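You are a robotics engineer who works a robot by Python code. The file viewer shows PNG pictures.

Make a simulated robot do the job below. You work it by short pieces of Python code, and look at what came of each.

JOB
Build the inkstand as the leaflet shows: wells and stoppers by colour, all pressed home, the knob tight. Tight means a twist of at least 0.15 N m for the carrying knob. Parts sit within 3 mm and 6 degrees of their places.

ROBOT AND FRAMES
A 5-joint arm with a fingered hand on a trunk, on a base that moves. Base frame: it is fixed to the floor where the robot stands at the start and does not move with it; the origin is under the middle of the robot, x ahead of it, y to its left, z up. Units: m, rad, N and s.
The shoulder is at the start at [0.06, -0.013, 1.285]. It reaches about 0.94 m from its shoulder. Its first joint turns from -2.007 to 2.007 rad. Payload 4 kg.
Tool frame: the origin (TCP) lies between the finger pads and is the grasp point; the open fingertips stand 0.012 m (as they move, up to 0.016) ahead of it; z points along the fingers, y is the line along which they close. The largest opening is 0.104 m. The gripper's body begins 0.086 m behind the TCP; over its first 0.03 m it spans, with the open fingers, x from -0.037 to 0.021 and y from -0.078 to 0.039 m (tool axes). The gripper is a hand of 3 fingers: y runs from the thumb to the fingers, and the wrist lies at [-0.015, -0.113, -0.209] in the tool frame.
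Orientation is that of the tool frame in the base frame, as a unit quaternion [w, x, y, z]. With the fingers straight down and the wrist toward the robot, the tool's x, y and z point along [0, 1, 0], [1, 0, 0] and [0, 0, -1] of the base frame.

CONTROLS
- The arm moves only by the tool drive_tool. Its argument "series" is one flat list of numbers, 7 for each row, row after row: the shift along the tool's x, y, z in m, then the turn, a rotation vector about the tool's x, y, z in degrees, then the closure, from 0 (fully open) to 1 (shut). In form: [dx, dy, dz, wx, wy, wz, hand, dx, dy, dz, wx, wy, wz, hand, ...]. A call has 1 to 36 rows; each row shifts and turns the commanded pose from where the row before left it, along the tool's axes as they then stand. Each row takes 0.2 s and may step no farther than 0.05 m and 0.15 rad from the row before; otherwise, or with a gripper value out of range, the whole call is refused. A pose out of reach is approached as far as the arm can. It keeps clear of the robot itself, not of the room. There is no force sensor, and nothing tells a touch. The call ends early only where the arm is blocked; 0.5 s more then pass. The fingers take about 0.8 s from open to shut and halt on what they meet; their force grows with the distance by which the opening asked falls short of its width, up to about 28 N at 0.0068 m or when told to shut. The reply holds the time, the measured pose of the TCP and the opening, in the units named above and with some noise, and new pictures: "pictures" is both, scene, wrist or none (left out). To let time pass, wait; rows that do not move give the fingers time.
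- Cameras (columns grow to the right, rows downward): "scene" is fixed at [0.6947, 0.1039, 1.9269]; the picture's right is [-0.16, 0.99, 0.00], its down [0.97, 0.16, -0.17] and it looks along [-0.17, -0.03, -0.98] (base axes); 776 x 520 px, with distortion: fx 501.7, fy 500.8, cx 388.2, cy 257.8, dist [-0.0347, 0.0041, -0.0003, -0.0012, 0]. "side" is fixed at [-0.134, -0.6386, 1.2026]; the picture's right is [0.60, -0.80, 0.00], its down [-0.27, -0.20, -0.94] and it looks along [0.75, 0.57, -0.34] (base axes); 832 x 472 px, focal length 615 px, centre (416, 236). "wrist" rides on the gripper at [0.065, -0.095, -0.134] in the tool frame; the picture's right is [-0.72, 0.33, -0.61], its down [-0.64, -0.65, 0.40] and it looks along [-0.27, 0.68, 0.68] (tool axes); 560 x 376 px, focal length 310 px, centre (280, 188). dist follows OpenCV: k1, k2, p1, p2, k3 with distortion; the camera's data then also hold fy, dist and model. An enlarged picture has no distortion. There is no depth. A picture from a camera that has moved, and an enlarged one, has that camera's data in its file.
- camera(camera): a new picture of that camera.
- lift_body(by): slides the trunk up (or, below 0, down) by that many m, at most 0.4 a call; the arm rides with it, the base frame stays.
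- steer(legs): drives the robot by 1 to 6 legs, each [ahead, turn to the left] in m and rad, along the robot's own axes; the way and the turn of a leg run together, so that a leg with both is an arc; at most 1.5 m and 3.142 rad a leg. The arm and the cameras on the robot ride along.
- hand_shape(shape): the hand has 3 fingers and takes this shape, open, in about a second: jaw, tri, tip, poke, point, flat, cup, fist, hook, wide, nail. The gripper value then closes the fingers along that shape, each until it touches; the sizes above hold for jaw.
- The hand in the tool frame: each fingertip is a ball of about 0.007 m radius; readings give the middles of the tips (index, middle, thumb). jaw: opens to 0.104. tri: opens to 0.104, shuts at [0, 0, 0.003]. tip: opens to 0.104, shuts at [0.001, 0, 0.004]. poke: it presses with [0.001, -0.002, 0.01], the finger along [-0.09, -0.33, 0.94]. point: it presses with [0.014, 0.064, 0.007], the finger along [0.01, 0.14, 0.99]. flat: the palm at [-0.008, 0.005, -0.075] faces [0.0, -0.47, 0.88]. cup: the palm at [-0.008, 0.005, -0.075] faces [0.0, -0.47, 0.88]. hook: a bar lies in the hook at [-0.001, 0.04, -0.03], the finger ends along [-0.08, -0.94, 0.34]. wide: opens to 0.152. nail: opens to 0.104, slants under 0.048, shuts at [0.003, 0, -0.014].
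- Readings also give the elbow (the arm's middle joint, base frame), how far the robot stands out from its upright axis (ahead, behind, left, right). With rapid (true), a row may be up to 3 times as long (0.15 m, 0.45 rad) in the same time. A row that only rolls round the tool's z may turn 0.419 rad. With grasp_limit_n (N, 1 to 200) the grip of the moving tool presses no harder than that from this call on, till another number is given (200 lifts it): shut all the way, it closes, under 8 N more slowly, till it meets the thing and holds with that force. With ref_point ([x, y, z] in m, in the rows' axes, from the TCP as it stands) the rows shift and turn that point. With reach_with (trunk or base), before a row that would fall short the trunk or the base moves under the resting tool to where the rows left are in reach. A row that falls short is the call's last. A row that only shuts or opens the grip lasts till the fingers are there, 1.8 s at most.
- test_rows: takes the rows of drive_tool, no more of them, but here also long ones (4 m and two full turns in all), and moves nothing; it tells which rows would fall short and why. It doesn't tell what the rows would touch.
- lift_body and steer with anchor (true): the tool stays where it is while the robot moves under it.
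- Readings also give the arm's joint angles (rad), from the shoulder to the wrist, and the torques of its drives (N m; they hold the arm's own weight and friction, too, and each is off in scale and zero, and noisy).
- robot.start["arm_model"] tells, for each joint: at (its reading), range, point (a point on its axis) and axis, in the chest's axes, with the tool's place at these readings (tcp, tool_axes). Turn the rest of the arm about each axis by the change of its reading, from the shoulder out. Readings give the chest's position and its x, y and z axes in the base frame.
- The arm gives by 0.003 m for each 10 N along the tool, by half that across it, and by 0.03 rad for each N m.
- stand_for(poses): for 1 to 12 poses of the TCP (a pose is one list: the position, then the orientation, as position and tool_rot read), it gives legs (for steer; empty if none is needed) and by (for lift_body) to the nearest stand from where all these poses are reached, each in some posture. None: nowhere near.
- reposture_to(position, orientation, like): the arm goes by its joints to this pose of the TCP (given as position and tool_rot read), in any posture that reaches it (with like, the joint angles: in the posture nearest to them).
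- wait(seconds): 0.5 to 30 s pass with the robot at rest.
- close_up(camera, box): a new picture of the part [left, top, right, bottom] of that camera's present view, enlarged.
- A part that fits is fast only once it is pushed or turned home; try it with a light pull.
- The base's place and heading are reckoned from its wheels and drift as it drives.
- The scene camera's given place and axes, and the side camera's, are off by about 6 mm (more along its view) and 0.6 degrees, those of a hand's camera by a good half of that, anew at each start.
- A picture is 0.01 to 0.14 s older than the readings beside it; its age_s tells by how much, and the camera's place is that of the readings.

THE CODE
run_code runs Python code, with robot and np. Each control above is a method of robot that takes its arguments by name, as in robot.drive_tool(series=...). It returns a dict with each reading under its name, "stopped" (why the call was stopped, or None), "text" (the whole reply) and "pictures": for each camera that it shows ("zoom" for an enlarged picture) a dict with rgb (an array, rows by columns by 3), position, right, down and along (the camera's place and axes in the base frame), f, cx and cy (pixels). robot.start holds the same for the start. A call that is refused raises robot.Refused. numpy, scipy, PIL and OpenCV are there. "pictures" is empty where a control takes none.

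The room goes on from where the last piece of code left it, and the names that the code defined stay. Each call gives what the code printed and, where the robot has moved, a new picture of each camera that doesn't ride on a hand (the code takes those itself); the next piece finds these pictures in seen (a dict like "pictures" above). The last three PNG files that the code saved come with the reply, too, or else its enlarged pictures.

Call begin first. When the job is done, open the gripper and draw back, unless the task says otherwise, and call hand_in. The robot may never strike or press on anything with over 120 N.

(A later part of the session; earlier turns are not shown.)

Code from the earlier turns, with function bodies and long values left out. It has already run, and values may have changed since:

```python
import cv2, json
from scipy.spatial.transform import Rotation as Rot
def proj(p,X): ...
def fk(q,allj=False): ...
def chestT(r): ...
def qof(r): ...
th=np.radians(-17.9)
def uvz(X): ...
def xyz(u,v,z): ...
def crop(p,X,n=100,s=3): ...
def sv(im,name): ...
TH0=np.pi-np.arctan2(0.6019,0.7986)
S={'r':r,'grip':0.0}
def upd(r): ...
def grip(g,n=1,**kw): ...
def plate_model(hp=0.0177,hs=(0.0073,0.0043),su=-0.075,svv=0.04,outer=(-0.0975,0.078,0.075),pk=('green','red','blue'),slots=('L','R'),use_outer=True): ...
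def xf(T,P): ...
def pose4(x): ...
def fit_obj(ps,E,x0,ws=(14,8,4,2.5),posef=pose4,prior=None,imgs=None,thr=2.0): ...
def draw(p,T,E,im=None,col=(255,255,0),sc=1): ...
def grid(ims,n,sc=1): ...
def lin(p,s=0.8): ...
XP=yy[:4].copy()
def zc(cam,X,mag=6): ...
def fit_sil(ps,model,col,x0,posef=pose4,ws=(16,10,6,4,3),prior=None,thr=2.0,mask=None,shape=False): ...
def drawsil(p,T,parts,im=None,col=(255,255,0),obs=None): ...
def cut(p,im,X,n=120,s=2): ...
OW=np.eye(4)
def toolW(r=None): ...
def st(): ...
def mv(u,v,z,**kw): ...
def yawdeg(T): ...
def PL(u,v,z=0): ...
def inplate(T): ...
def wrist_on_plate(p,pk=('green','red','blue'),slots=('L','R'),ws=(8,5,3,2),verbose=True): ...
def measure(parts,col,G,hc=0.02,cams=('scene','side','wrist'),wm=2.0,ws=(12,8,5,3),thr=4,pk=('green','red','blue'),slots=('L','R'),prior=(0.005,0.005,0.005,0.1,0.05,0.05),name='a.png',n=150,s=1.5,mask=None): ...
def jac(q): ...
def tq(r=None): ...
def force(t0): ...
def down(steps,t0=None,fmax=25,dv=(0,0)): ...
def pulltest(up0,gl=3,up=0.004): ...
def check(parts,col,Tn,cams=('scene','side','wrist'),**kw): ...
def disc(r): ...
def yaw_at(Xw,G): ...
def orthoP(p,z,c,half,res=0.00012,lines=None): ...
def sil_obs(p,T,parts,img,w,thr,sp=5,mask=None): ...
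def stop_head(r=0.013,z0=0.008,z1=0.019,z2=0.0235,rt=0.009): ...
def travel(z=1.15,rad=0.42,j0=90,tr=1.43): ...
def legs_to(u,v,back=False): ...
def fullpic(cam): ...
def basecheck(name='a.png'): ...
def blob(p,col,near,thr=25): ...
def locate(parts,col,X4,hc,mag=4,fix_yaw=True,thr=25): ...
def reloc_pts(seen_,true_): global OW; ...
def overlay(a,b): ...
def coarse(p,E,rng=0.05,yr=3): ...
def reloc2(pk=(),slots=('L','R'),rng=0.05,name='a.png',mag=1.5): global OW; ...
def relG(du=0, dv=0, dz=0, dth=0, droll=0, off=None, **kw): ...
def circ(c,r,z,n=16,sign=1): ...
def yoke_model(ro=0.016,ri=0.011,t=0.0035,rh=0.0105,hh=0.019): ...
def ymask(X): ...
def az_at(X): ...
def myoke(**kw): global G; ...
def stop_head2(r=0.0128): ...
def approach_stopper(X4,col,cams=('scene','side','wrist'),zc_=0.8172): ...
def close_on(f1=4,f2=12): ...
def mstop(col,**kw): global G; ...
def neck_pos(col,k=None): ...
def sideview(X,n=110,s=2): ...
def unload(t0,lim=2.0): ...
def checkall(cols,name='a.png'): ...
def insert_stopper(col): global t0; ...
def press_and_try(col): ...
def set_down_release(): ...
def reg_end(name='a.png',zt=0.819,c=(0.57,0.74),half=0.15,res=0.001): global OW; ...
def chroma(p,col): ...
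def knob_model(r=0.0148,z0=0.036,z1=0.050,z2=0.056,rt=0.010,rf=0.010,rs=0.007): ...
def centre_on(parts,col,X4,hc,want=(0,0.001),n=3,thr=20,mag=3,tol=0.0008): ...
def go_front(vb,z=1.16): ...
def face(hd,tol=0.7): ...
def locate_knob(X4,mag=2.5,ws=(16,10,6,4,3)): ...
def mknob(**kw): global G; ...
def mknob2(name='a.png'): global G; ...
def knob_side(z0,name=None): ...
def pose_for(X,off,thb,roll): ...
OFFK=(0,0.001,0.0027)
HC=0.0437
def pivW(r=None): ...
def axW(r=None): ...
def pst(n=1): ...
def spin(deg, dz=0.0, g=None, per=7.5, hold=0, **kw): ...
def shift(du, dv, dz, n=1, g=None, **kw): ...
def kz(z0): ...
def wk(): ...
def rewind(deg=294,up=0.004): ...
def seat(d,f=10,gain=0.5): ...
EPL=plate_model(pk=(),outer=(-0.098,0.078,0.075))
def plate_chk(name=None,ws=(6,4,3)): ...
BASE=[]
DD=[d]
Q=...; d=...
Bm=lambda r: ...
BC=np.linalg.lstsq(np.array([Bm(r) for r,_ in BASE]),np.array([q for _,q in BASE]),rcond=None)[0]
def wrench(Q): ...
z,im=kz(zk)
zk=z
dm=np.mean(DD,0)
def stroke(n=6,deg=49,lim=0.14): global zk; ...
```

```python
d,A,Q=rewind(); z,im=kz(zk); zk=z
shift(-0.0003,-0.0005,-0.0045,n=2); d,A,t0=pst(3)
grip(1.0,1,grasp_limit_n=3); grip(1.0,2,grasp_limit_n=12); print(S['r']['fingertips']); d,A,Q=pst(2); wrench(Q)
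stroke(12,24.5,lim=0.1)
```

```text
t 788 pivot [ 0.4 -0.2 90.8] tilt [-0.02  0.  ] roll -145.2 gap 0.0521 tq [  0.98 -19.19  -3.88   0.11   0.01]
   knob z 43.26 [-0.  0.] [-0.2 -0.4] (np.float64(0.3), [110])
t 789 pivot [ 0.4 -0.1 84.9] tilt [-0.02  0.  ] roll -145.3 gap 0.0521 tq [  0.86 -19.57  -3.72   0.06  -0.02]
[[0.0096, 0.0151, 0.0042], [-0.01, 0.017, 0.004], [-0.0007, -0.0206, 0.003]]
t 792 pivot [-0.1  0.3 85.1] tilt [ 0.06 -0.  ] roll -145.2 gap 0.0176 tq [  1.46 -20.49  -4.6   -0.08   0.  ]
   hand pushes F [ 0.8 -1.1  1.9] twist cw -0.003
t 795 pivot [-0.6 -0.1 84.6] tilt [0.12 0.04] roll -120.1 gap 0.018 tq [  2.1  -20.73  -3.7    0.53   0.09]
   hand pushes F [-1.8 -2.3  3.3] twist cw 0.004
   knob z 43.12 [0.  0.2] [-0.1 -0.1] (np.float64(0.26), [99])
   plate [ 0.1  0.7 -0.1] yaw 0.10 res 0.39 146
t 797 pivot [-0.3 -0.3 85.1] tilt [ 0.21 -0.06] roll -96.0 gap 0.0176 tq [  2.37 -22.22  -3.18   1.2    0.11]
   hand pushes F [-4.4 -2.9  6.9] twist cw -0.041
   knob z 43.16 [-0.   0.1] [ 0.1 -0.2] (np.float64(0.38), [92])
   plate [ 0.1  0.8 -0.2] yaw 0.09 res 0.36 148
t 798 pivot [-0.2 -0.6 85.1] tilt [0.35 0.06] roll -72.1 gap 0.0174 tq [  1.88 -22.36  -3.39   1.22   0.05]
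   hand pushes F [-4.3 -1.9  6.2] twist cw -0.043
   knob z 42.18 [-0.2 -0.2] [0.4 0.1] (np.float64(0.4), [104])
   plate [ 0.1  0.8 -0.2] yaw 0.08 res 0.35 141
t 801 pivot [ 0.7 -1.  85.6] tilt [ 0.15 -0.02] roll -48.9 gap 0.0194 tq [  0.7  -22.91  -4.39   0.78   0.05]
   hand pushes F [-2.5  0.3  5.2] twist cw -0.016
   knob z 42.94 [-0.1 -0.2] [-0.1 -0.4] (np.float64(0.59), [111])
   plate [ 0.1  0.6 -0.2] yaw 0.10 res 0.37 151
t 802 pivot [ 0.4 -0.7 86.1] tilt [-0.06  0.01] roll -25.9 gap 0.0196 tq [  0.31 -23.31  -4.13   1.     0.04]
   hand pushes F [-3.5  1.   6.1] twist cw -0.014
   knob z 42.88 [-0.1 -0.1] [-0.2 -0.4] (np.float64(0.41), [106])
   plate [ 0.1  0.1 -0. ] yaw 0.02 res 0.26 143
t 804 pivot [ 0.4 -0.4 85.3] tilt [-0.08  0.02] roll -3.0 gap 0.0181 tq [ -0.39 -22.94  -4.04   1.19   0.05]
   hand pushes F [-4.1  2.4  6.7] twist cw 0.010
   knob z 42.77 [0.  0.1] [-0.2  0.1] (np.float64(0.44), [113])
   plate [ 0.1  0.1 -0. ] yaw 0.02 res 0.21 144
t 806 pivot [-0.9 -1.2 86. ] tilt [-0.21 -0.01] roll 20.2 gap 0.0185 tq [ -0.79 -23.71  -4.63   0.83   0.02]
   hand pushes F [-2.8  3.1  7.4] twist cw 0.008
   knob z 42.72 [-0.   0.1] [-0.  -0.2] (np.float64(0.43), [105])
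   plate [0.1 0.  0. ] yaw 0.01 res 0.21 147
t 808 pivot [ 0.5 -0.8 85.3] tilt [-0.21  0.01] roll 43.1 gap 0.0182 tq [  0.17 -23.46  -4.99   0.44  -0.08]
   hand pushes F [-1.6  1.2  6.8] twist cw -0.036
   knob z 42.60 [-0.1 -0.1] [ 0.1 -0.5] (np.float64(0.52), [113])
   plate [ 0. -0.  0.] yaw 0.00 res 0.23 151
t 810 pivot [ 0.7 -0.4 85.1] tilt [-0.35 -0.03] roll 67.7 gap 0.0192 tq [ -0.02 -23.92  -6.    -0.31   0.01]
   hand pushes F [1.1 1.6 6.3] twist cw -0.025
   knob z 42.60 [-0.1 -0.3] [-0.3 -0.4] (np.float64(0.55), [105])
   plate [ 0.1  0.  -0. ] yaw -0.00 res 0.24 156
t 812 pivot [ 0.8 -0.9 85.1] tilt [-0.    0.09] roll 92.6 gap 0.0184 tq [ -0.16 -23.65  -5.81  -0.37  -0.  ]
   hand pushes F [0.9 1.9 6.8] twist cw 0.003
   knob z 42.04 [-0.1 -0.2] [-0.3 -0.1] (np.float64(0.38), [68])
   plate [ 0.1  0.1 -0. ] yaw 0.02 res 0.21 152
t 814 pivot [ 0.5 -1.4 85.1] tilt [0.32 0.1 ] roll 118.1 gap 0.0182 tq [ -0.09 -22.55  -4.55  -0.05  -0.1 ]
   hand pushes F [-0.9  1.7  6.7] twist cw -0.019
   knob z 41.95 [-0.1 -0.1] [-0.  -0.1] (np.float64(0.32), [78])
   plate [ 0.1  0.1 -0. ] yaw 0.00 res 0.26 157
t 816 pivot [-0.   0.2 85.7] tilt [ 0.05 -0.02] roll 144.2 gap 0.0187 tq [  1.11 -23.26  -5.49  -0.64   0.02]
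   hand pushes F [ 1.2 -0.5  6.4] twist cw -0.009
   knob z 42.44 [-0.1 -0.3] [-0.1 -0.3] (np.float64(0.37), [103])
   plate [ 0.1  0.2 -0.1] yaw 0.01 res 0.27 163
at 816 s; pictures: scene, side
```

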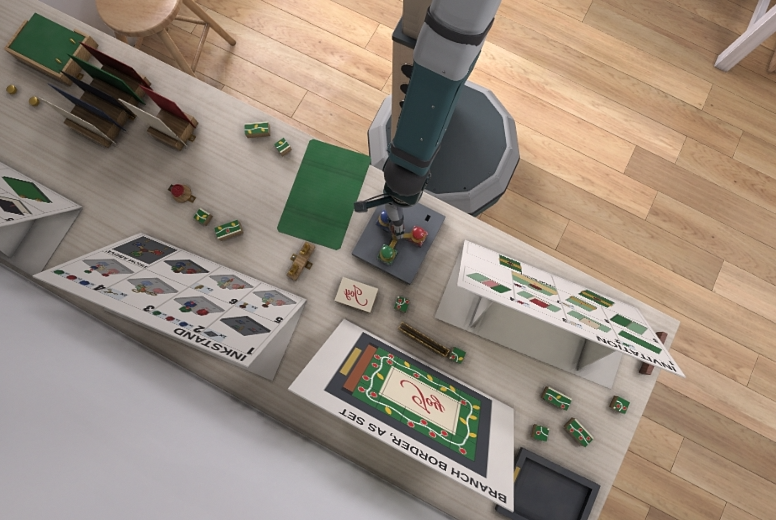

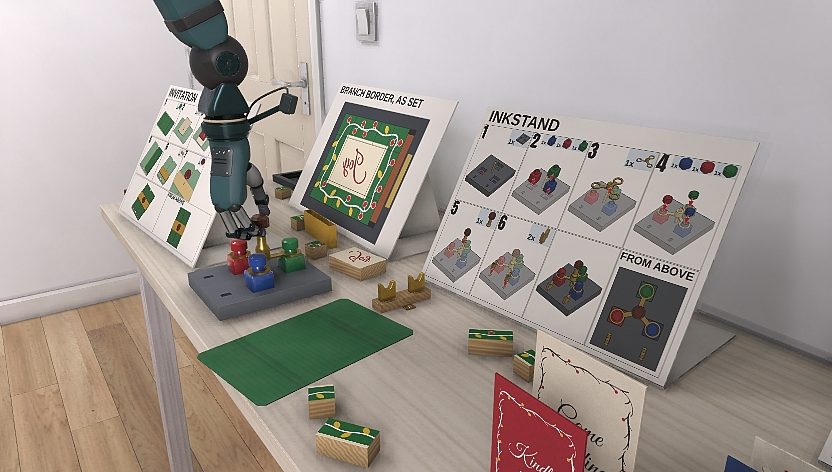

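```python
d,A,Q=rewind(up=0.005); z,im=kz(zk); zk=z; sv(im,'b.png')
shift(0.0,0.0,-0.003,n=2); d,A,t0=pst(4)
grip(1.0,1,grasp_limit_n=3); grip(1.0,2,grasp_limit_n=12); print(S['r']['fingertips']); d,A,Q=pst(2); wrench(Q)
stroke(6,15,lim=0.1)
```

```text
t 826 pivot [-0.4 -1.  90.8] tilt [0.1  0.03] roll -145.1 gap 0.0528 tq [  0.95 -18.99  -3.83   0.13   0.02]
   knob z 42.48 [-0.1 -0. ] [-0.  -0.4] (np.float64(0.29), [120])
t 828 pivot [-0.2 -2.  88.7] tilt [-0.04  0.03] roll -145.0 gap 0.0528 tq [  0.9  -19.35  -3.71   0.06  -0.04]
[[0.0088, 0.0185, 0.0059], [-0.0083, 0.0199, 0.0043], [-0.0005, -0.0173, 0.003]]
t 831 pivot [-0.2 -2.1 88.4] tilt [-0.04  0.03] roll -145.1 gap 0.0219 tq [  0.72 -20.44  -4.06  -0.14  -0.07]
   hand pushes F [0.4 0.2 1.1] twist cw -0.055
t 833 pivot [-0.6 -2.  88. ] tilt [0.06 0.06] roll -129.7 gap 0.0217 tq [  0.46 -22.02  -5.57  -0.49  -0.08]
   hand pushes F [2.1 0.8 2.6] twist cw 0.005
   knob z 42.44 [-0.1 -0.2] [-0.1 -0.2] (np.float64(0.45), [106])
   plate [ 0.1  0.6 -0.1] yaw 0.09 res 0.42 148
t 834 pivot [-0.7 -2.  87.8] tilt [0.2  0.12] roll -114.8 gap 0.0218 tq [  0.72 -21.25  -4.91  -0.39  -0.04]
   hand pushes F [1.6 0.3 0.6] twist cw 0.024
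   knob z 42.40 [-0.1 -0.2] [-0.1 -0.3] (np.float64(0.4), [108])
   plate [ 0.1  0.8 -0.2] yaw 0.04 res 0.32 145
t 835 pivot [-0.6 -2.  86.7] tilt [0.05 0.  ] roll -99.8 gap 0.0222 tq [  0.66 -20.24  -4.37  -0.17   0.04]
   hand pushes F [ 0.8  0.5 -0.9] twist cw 0.058
   knob z 42.35 [-0.1 -0.1] [-0.  -0.1] (np.float64(0.34), [107])
   plate [ 0.1  0.8 -0.2] yaw 0.06 res 0.34 147
t 837 pivot [-0.7 -1.7 87.1] tilt [-0.29  0.08] roll -85.2 gap 0.0218 tq [ -0.46 -23.42  -6.06  -0.2    0.12]
   hand pushes F [1.3 2.7 4.4] twist cw 0.116
   knob z 41.99 [-0.2 -0.3] [ 0.  -0.1] (np.float64(0.4), [110])
   plate [ 0.1  0.7 -0.2] yaw 0.07 res 0.35 132
torque/stop
at 837 s; pictures: scene, side, b.png, a.png
```

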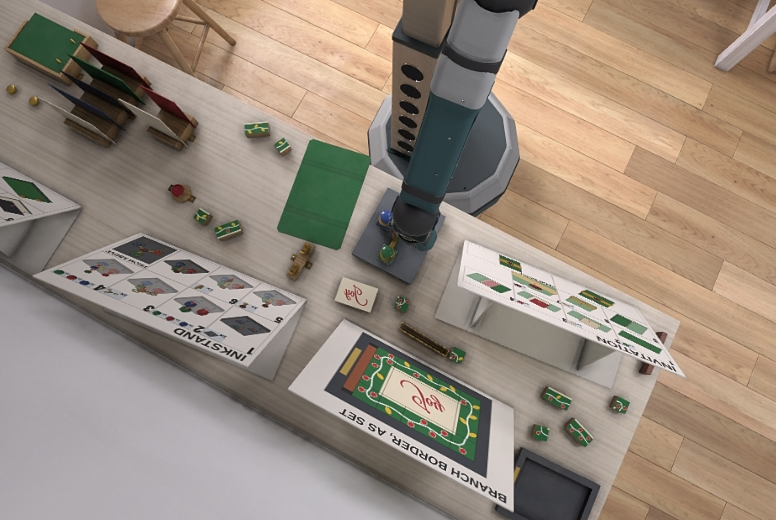

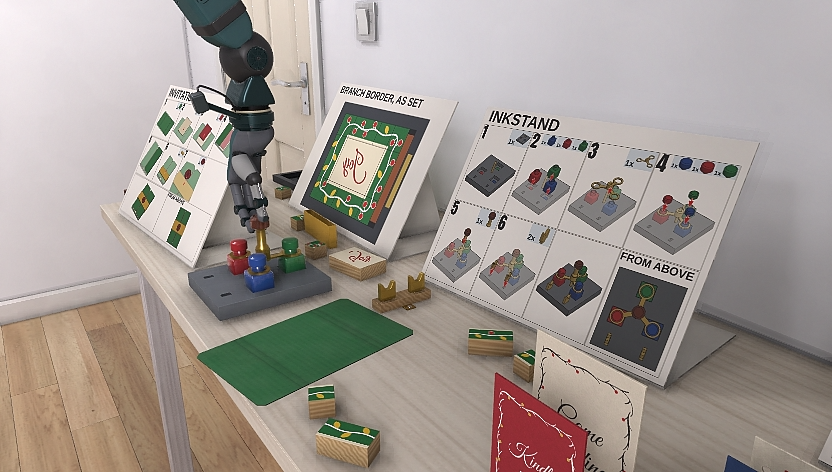

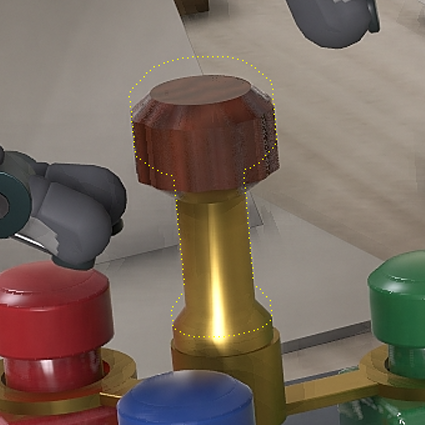

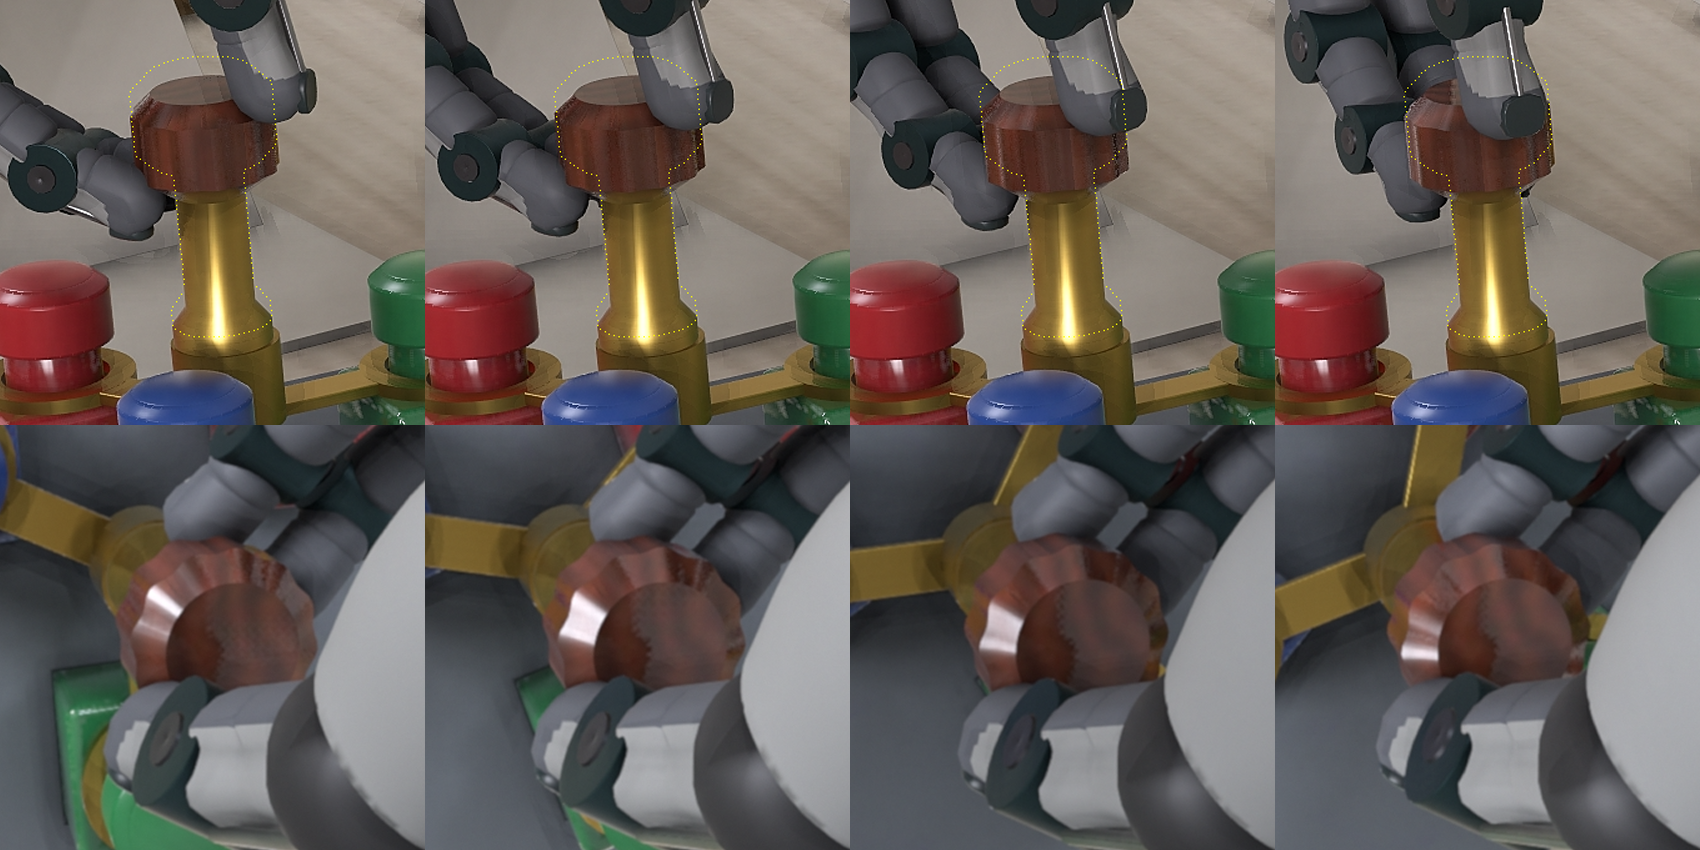

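```python
grip(1.0,2,grasp_limit_n=22); shift(0,0,-0.001); print(S['r']['fingertips']); d,A,Q=pst(3); wrench(Q)
stroke(6,6,lim=0.26); print(S['r']['fingertips'])
```

```text
[[0.0088, 0.0178, 0.0039], [-0.0092, 0.0193, 0.0029], [-0.0002, -0.017, 0.0032]]
t 839 pivot [ 0.8 -0.8 87.7] tilt [-0.2  -0.01] roll -85.2 gap 0.021 tq [ -0.23 -22.21  -4.94  -0.01   0.13]
   hand pushes F [0.2 2.2 2.5] twist cw 0.090
t 840 pivot [-0.4 -0.6 87.7] tilt [-0.31  0.02] roll -79.3 gap 0.0206 tq [ -1.07 -21.99  -5.21  -0.36   0.16]
   hand pushes F [1.3 3.9 0.7] twist cw 0.124
   knob z 41.98 [-0.2 -0.2] [ 0.1 -0.3] (np.float64(0.49), [107])
   plate [ 0.1  0.8 -0.2] yaw 0.05 res 0.34 136
t 841 pivot [-0.5 -0.8 87.7] tilt [-0.45  0.06] roll -73.5 gap 0.0205 tq [ -0.53 -22.26  -4.94  -0.17   0.23]
   hand pushes F [0.5 2.9 1.4] twist cw 0.168
   knob z 41.85 [-0.2 -0.1] [ 0.3 -0.1] (np.float64(0.46), [108])
   plate [ 0.1  0.8 -0.2] yaw 0.07 res 0.33 142
t 842 pivot [-0.6 -0.9 87.7] tilt [-0.22 -0.06] roll -68.3 gap 0.0204 tq [  0.02 -22.79  -5.45  -0.33   0.19]
   hand pushes F [1.4 1.9 1.7] twist cw 0.168
   knob z 41.75 [-0.1  0.1] [ 0.5 -0.3] (np.float64(0.54), [106])
   plate [ 0.2  0.8 -0.2] yaw 0.03 res 0.35 141
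t 844 pivot [-0.5 -0.8 87.7] tilt [-0.13  0.06] roll -62.4 gap 0.02 tq [  0.75 -23.25  -6.47  -0.61   0.13]
   hand pushes F [2.9 0.6 2.1] twist cw 0.185
   knob z 41.70 [-0.1  0.2] [ 0.3 -0.2] (np.float64(0.41), [107])
   plate [ 0.2  0.8 -0.2] yaw 0.02 res 0.33 139
t 845 pivot [-0.8 -0.7 87.7] tilt [-0.27  0.  ] roll -56.9 gap 0.0199 tq [  0.85 -22.65  -5.29  -0.06   0.19]
   hand pushes F [0.6 0.4 2.3] twist cw 0.184
   knob z 41.88 [-0.1 -0.2] [-0.  -0.2] (np.float64(0.46), [105])
   plate [ 0.1  0.7 -0.2] yaw 0.08 res 0.34 143
t 846 pivot [-0.1 -0.4 87.4] tilt [-0.29  0.05] roll -51.1 gap 0.0191 tq [  0.11 -22.97  -5.86  -0.45   0.24]
   hand pushes F [2.  1.8 1.5] twist cw 0.211
   knob z 41.97 [-0.2 -0.3] [ 0.1 -0.3] (np.float64(0.5), [106])
   plate [ 0.1  0.7 -0.2] yaw 0.08 res 0.35 147
[[0.0105, 0.0174, 0.0034], [-0.0092, 0.0193, 0.0029], [0.0008, -0.0171, 0.003]]
at 846 s; pictures: scene, side, a.png
```

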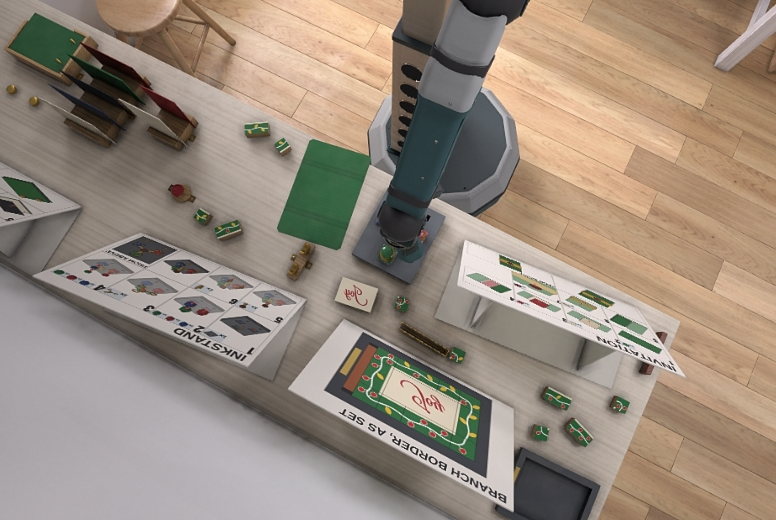

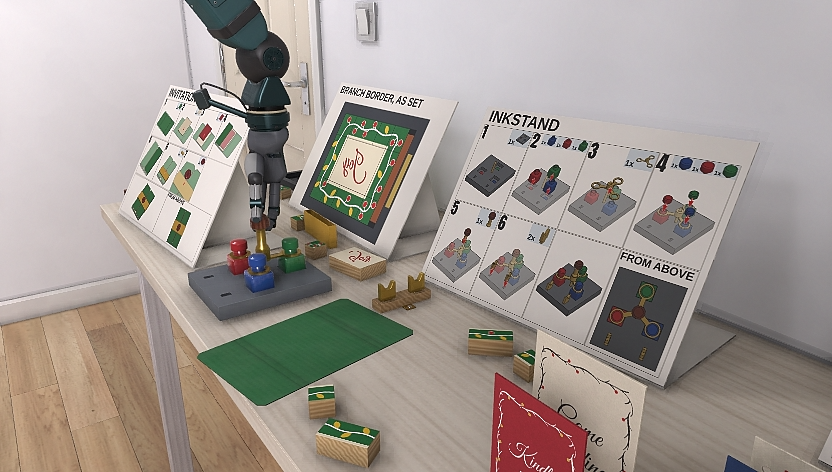

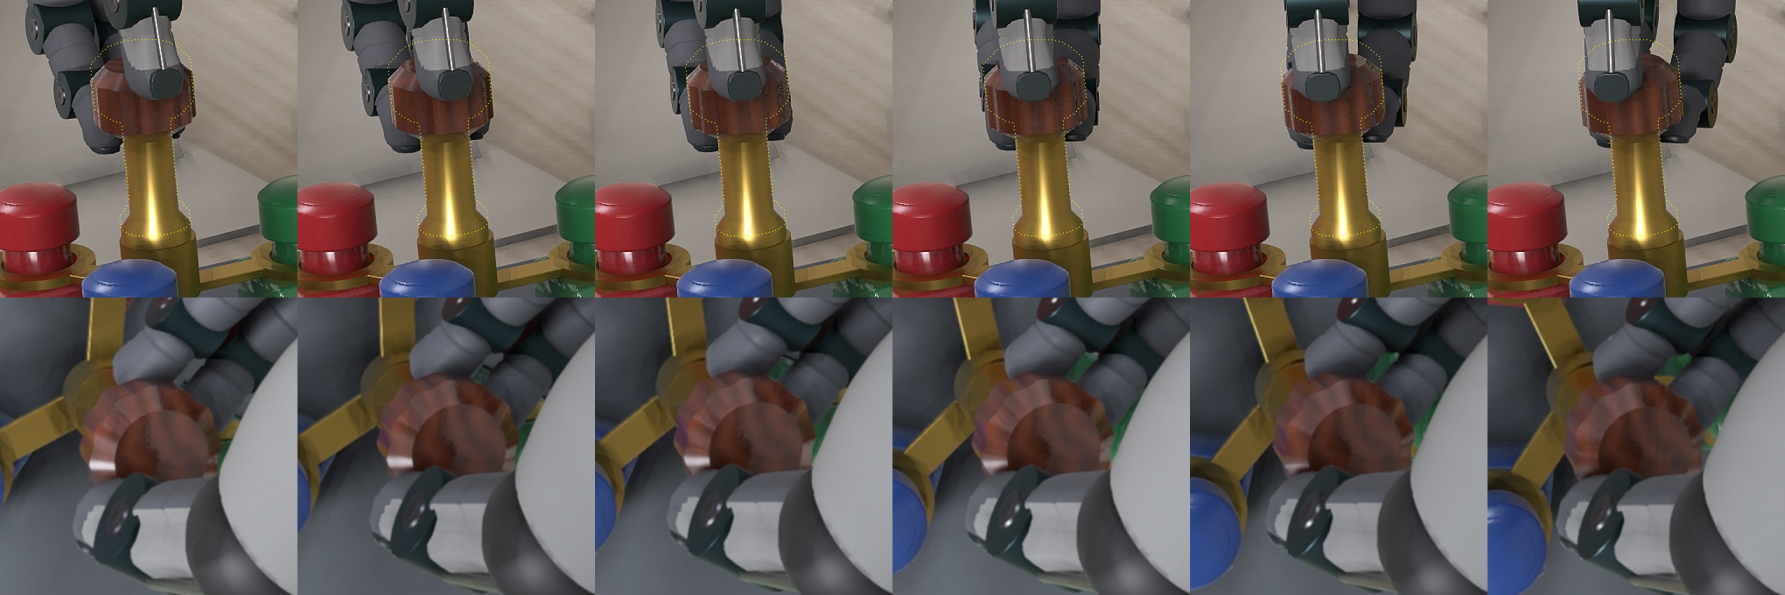

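```python
grip(1.0,2,grasp_limit_n=27); d,A,Q=pst(3); wrench(Q)
stroke(4,6,lim=0.265); print(S['r']['fingertips']); d,A,Q=pst(6); wrench(Q)
```

```text
t 848 pivot [ 0.6 -0.1 86.9] tilt [-0.31 -0.02] roll -51.1 gap 0.0184 tq [ -0.08 -22.74  -5.64  -0.35   0.29]
   hand pushes F [1.5 2.2 1.4] twist cw 0.239
t 849 pivot [ 0.5 -0.2 87. ] tilt [-0.59 -0.03] roll -45.4 gap 0.0183 tq [ -0.15 -22.74  -5.49  -0.19   0.32]
   hand pushes F [1.  2.4 1.9] twist cw 0.238
   knob z 41.96 [-0.2 -0.2] [ 0.3 -0.1] (np.float64(0.42), [107])
   plate [ 0.1  0.6 -0.2] yaw 0.10 res 0.37 145
t 850 pivot [ 0.2 -0.2 87. ] tilt [-0.2  -0.05] roll -40.1 gap 0.0183 tq [  0.32 -22.14  -4.87   0.26   0.3 ]
   hand pushes F [-0.7  1.5  2.4] twist cw 0.231
   knob z 41.73 [-0.1  0. ] [ 0.1 -0.1] (np.float64(0.43), [112])
   plate [ 0.1  0.3 -0.1] yaw 0.04 res 0.25 144
t 851 pivot [ 0.4 -0.2 86.8] tilt [-0.36 -0.08] roll -34.5 gap 0.0182 tq [  0.58 -22.28  -5.76  -0.66   0.29]
   hand pushes F [ 2.5  1.  -0.4] twist cw 0.265
   knob z 42.46 [-0.1 -0. ] [ 0.1 -0.3] (np.float64(0.48), [107])
   plate [0.  0.1 0. ] yaw -0.01 res 0.30 148
torque/stop
[[0.0102, 0.0175, 0.0037], [-0.0084, 0.0174, 0.0039], [0.0008, -0.0171, 0.003]]
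t 853 pivot [-0.3 -0.8 87.2] tilt [-0.37 -0.08] roll -34.4 gap 0.0181 tq [  0.14 -22.11  -5.98  -0.68   0.3 ]
   hand pushes F [ 2.7  1.8 -0.4] twist cw 0.245
at 853 s; pictures: scene, side, a.png
```

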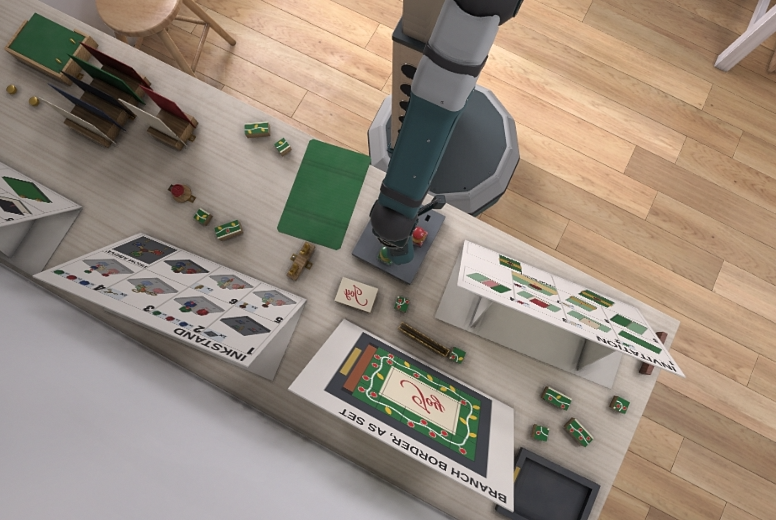

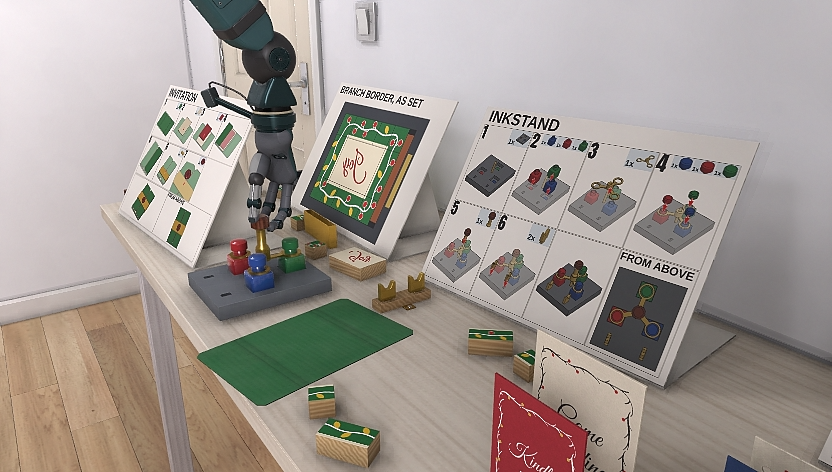

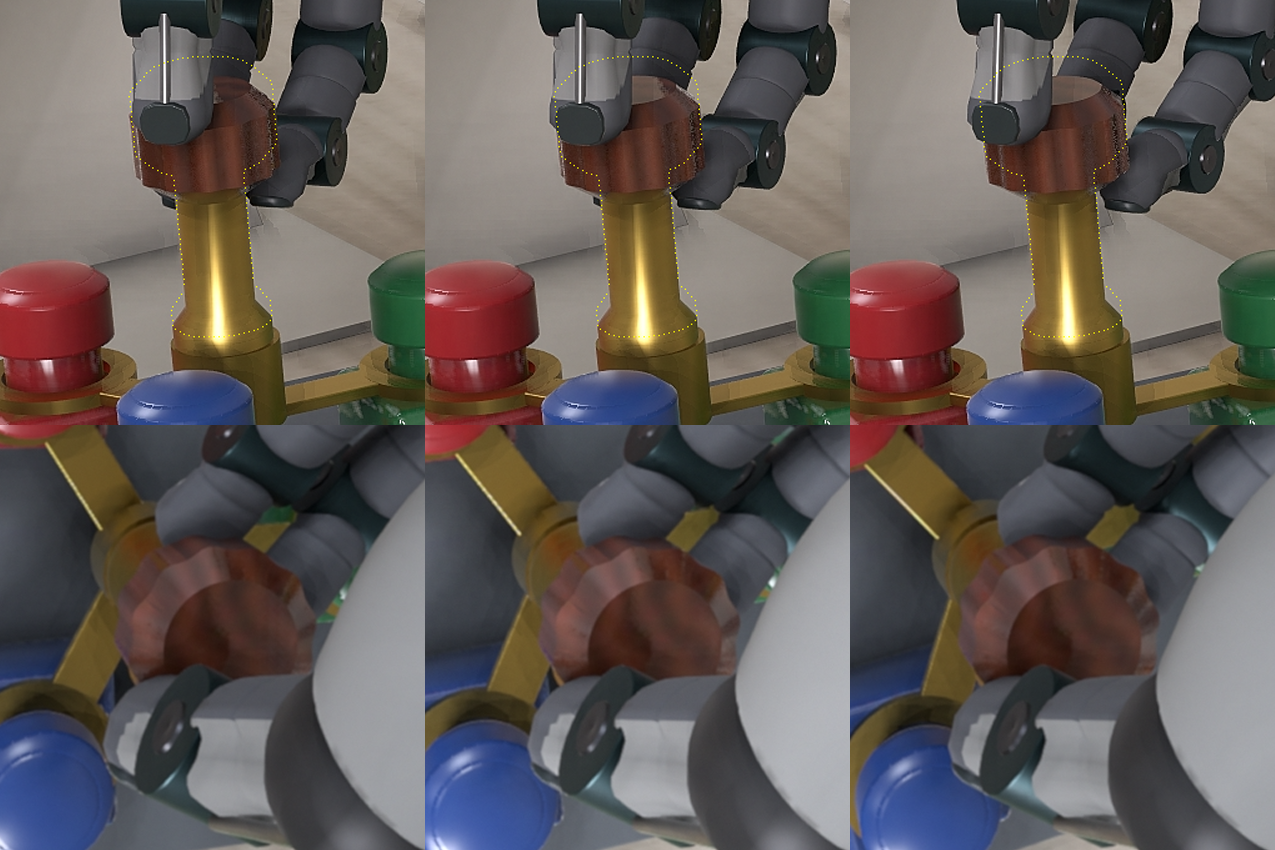

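```python
grip(0.5,4); d,A,Q=pst(4); wrench(Q)
shift(0,0,0.08,n=6)
spin(34,per=8)
S['th'],S['roll']=np.pi,0.
mv(0.36,0.15,1.0,thb=TH0,roll=0.0); st()
z,im=knob_side(0.0423,'b.png'); checkall(['green','blue','red'],'a.png'); plate_chk()
```

```text
t 856 pivot [-0.7 -0.7 87.3] tilt [ 0. -0.] roll -34.0 gap 0.0528 tq [  0.95 -21.03  -4.66  -0.    -0.04]
   hand pushes F [-0.  -0.2 -0.2] twist cw -0.041
t 860.7 tcp [0.3605 0.1526 1.0007] az -8.6 z-axis [ 0.0087 -0.002  -1.    ] gap 0.0528 base [-0.1334  0.1503 91.568 ] trunk 1.331 J [ 1.747  0.782  2.129 -0.426  0.   ] tq [  1.1  -15.4   -3.29  -0.71  -0.02]
knob z 42.31 [-0.1  0. ] [ 0.  -0.3] (np.float64(0.34), [119])
yoke [ 0.4  0.4 24.1] 0.0 [0.  0.1] (np.float64(0.35), [113, 122])
green stopper off [-0.4 -0.6 -0.4] [0.5 0.9] (np.float64(0.28), [38, 56])
blue stopper off [ 0.1  1.  -0.4] [-0.5  0.1] (np.float64(0.54), [41, 61])
red stopper off [ 0.2  0.3 -0.6] [-0.2  0.9] (np.float64(0.26), [40, 57])
   plate [ 0.1  0.2 -0. ] yaw 0.02 res 0.19 171
at 861 s; pictures: scene, side, b.png, a.png
```

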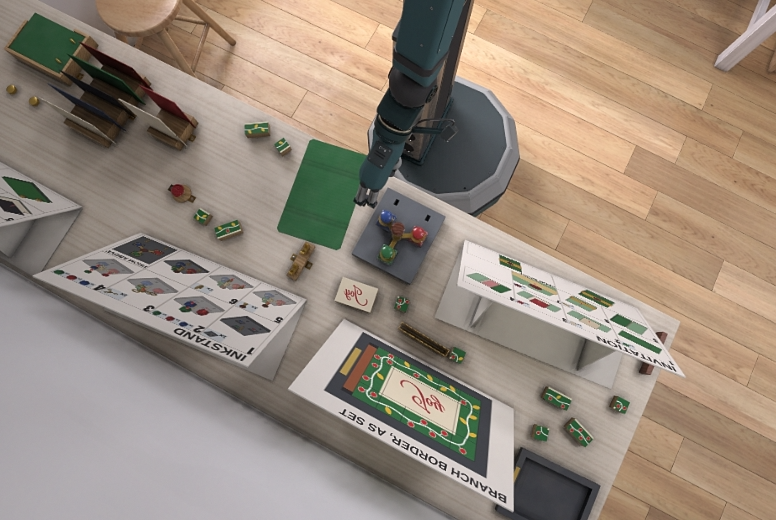

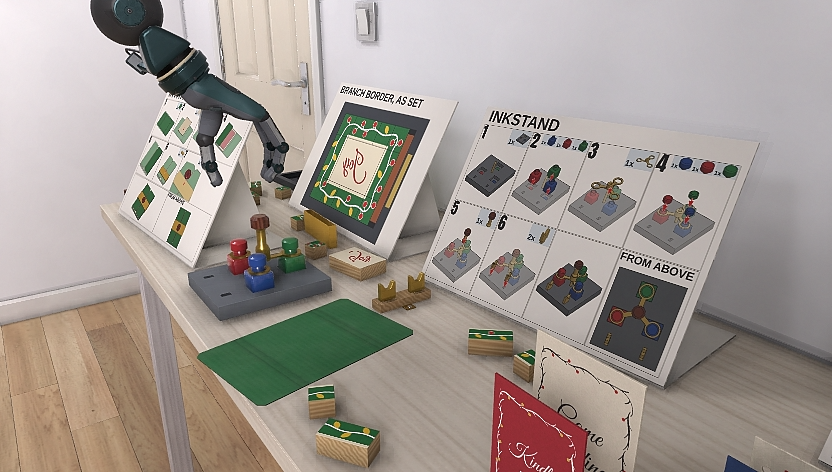

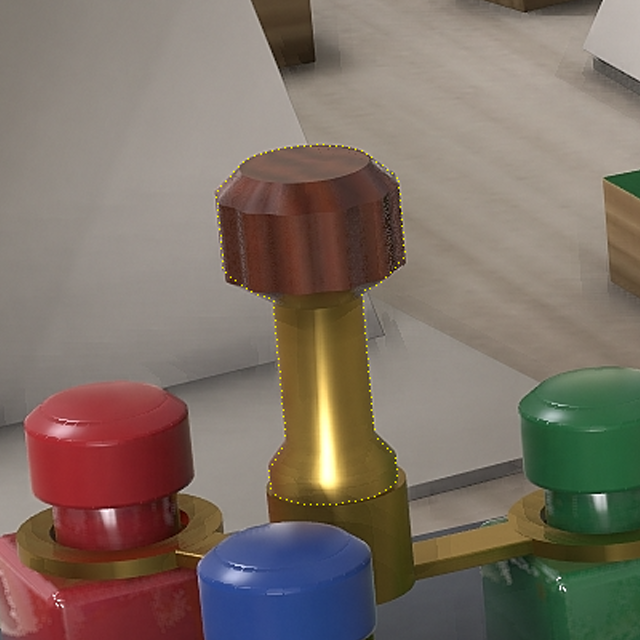

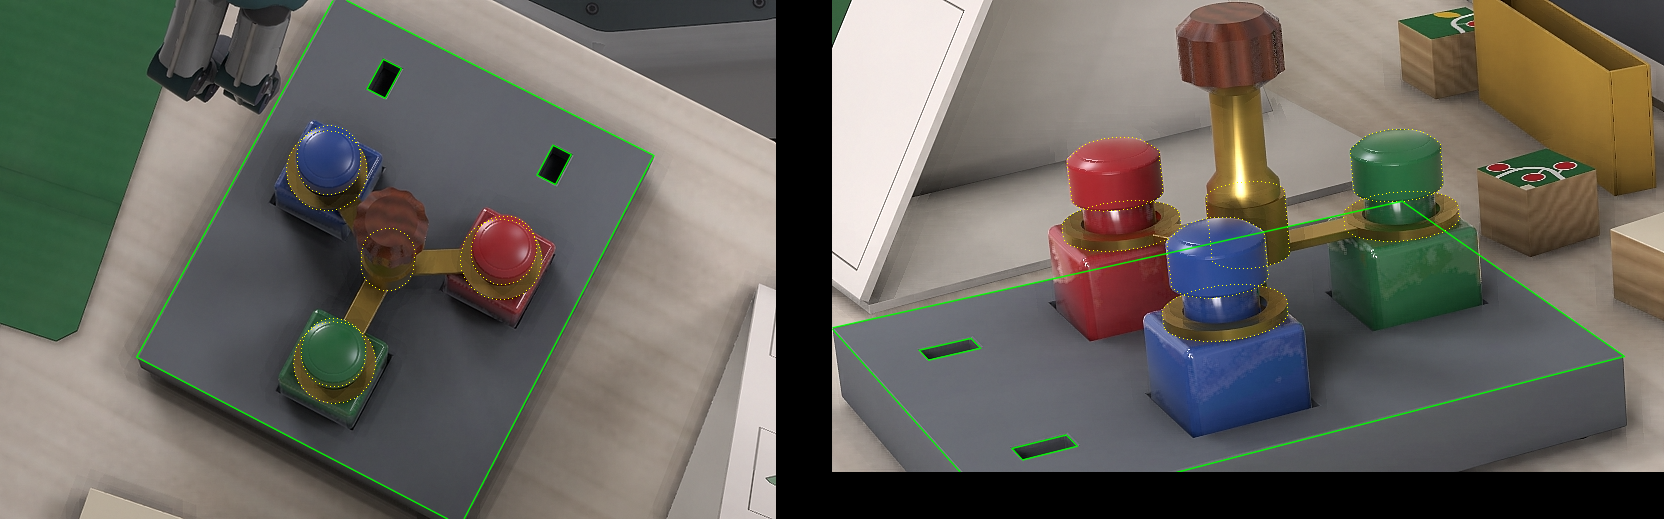

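```python
X=xyz(0.544,0.042,0.83)
p1=zc('side',X,6); p2=zc('scene',X,6)
sv(grid([crop(p1,X,200,2),crop(p2,X,200,2)],2),'a.png')
p=robot.close_up(camera='side',box=[425,205,625,325])['pictures']['zoom']; sv(p['rgb'],'b.png')
p=robot.close_up(camera='side',box=[530,240,730,390])['pictures']['zoom']; sv(p['rgb'],'c.png')
```

```text
at 861 s; pictures: a.png, b.png, c.png
```

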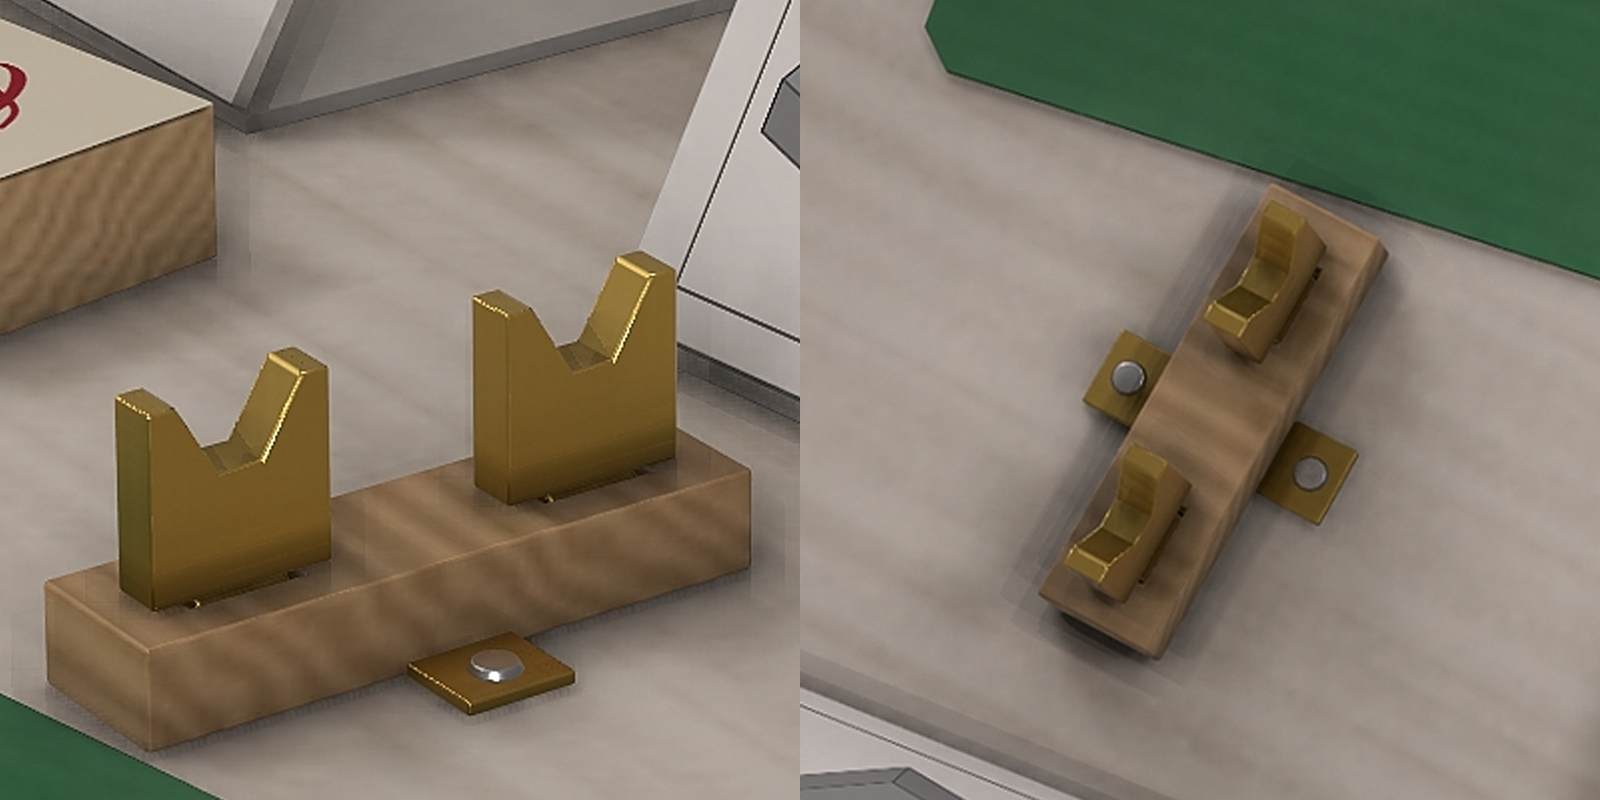

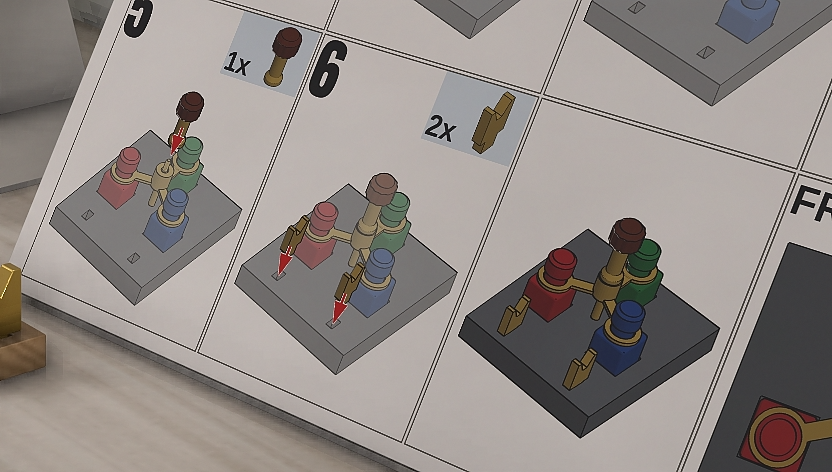

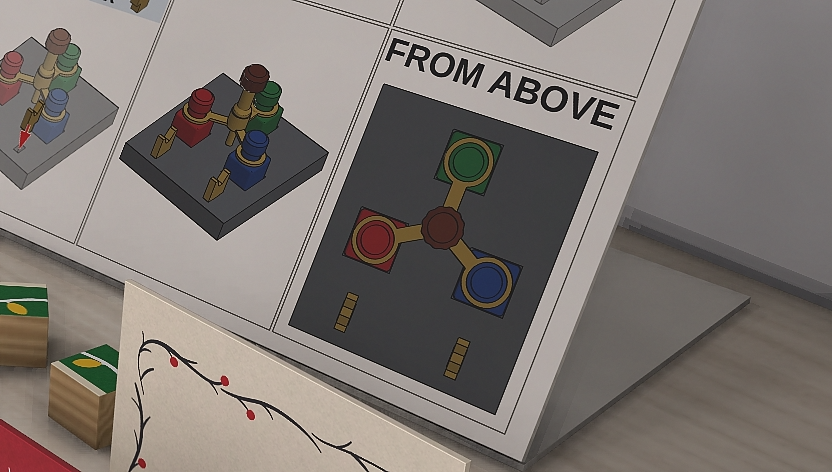

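```python
def prism(pts,t):
    return np.array([[x,s*t/2,z] for x,z in pts for s in(-1,1)])
def restm(W,t,H,a=0.004,b=0.003,n=0.011,H2=None):
    H2=H if H2 is None else H2
    return [prism([(-W/2,0),(-W/2,H),(-W/2+a,H),(-b,H-n),(-b,0)],t),prism([(W/2,0),(W/2,H2),(W/2-a,H2),(b,H-n),(b,0)],t),prism([(-W/2,0),(-W/2,H-n),(W/2,H-n),(W/2,0)],t)]
def tri2(pa,ua,pb,ub):
    A=[];B=[]
    from scipy.optimize import least_squares
    return least_squares(lambda X: np.concatenate([proj(pa,X)-ua,proj(pb,X)-ub]),xyz(0.54,0.04,0.83)).x
def unc(p,X,n,s,uv): # crop px -> picture px
    u,v=proj(p,np.array(X)); return np.array([uv[0]/s+u-n,uv[1]/s+v-n])
for nm,a,b in [('near horn1',(137,400),(1282-800,207)),('near horn2',(297,358),(1226-800,322)),('far horn1',(498,298),(1148-800,452)),('far horn2',(646,260),(1089-800,568))]:
    print(nm,uvz(tri2(p1,unc(p1,X,200,2,a),p2,unc(p2,X,200,2,b))))
RP=[]
ims=[np.ascontiguousarray(np.asarray(p['rgb']).astype(np.uint8)).copy() for p in (p1,p2)]
for u in (0.518,0.570):
    x0=[*xyz(u,0.042,0.813),th,0.026,0.007,0.028,0.004,0.003,0.011,0.028]
    x=fit_sil([p1,p2],lambda x: restm(*x[4:]),'brass',x0,posef=pose4,prior=[0.01,0.01,0.005,0.1,0.004,0.003,0.004,0.002,0.002,0.004,0.004],ws=(16,10,6,4,3),shape=True,thr=1.0)
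    print(uvz(x[:3]),np.degrees(x[3]-th),(x[4:]*1000).round(1),S['fit']); RP.append(x)
    ims=[drawsil(p,pose4(x),restm(*x[4:]),im) for p,im in zip((p1,p2),ims)]
sv(grid([cut(p,im,X,200,2) for p,im in zip((p1,p2),ims)],2),'a.png')
```

```text
near horn1 [0.5054 0.0407 0.8406]
near horn2 [0.5292 0.0418 0.8396]
far horn1 [0.5579 0.0407 0.8406]
far horn2 [0.5814 0.0416 0.8395]
[0.5181 0.0419 0.8126] -0.4091163517775727 [25.2  8.1 26.5  3.4  3.4 10.1 26.5] (np.float64(0.23), [49, 20])
[0.5702 0.0414 0.8126] -0.036513313011595834 [25.   8.3 26.7  3.1  3.5 10.4 26.4] (np.float64(0.24), [48, 21])
at 861 s; pictures: a.png
```

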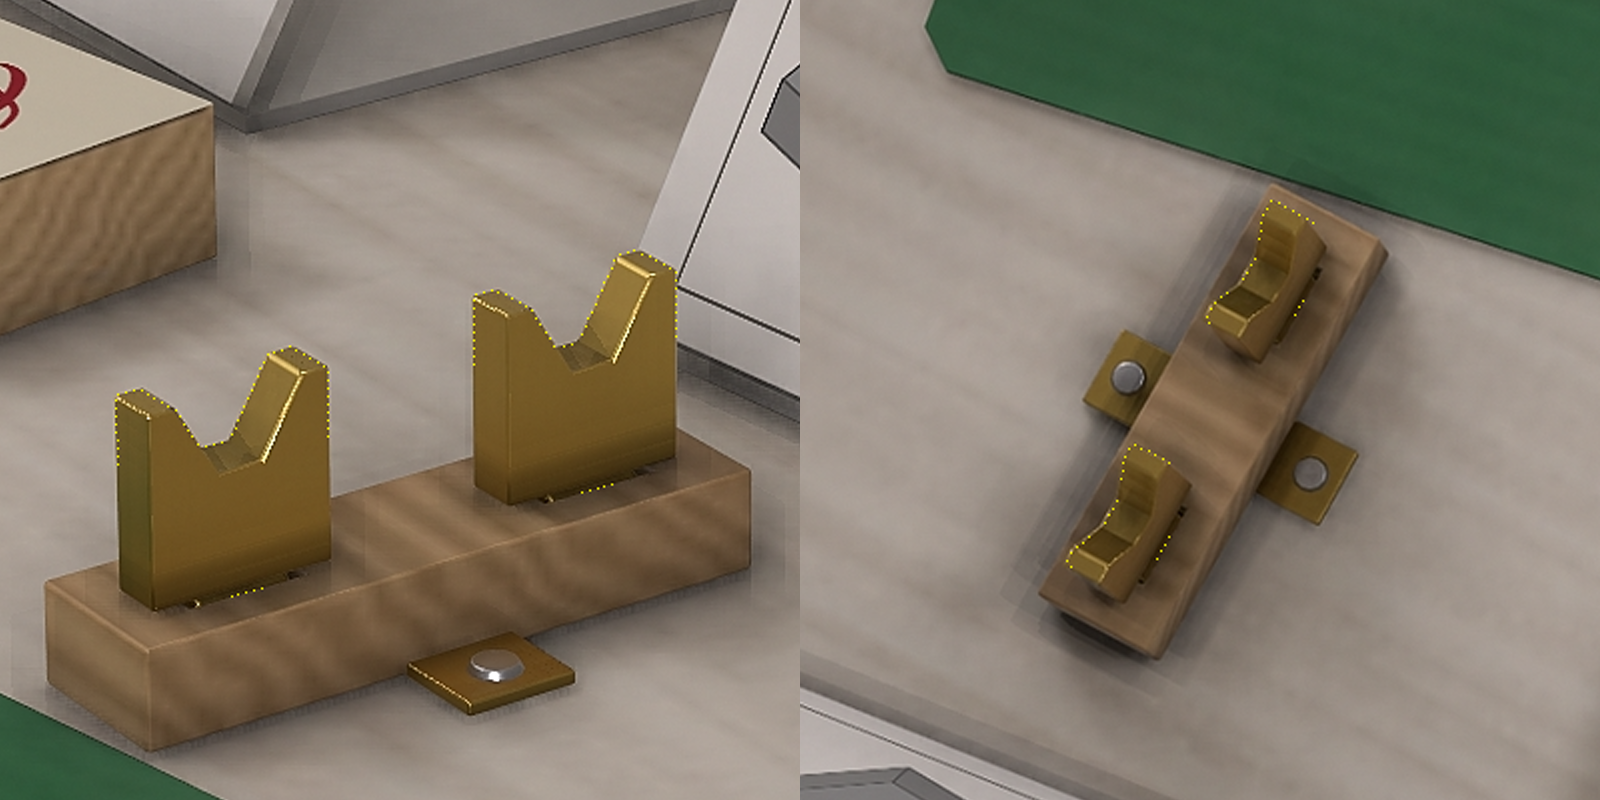

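```python
mv(0.38,-0.03,0.97); mv(0.38,-0.03,0.90); st()
def toolortho(p,x=0.003,y0=-0.07,y1=0.08,z0=-0.11,z1=0.03,s=4000):
    T=toolW(); ys=np.arange(y0,y1,1/s); zs=np.arange(z0,z1,1/s); Y,Z=np.meshgrid(ys,zs)
    P=xf(T,np.stack([np.full(Y.size,x),Y.ravel(),Z.ravel()],1)); uv=proj(p,P).reshape(*Y.shape,2).astype(np.float32)
    im=cv2.remap(np.asarray(p['rgb']).astype(np.uint8),uv[...,0],uv[...,1],cv2.INTER_LINEAR)
    for y in np.arange(y0,y1,0.01):
        c=int(round((y-y0)*s)); im[::4,c]=(255,255,0) if abs(y)>1e-6 else (255,0,0); cv2.putText(im,'%d'%round(y*1000),(c+2,12),0,0.4,(255,0,0),1)
    for z in np.arange(z0,z1,0.01):
        c=int(round((z-z0)*s)); im[c,::4]=(255,255,0) if abs(z)>1e-6 else (255,0,0); cv2.putText(im,'%d'%round(z*1000),(2,c+12),0,0.4,(255,0,0),1)
    return im
ims=[]
for sh in ('jaw','tip','nail'):
    upd(robot.hand_shape(shape=sh)); S['grip']=0; grip(0.76,4); print(sh,S['r']['finger_gap'],S['r']['fingertips'])
    p=zc('side',toolW()[:3,3]+np.array([0,0,0.04]),2.6); ims.append(toolortho(p))
sv(grid(ims,3),'a.png')
```

```text
Traceback (most recent call last):
  File "code128", line 1, in <module>
    mv(0.38,-0.03,0.97); mv(0.38,-0.03,0.90); st()
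    ~~^^^^^^^^^^^^^^^^^
  File "code22", line 13, in mv
    def mv(u,v,z,**kw): return move(w2o(xyz(u,v,z)),**kw)
                               ~~~~^^^^^^^^^^^^^^^^^^^^^^
  File "code13", line 14, in move
    qs=lpath(np.array(r['position']),tha,ra,np.array(p,float),thb,roll,step=step,ang=ang,q0=q)
  File "code10", line 8, in lpath
    if not ok and i>0: raise Exception('unreachable at %.2f %s'%(s,q))
                       ^^^^^^^^^^^^^^^^^^^^^^^^^^^^^^^^^^^^^^^^^^^^^^^
Exception: unreachable at 0.71 [ 1.9798  0.8916  1.9481 -0.347   0.    ]
at 861 s; pictures: none, as the robot has not moved
```

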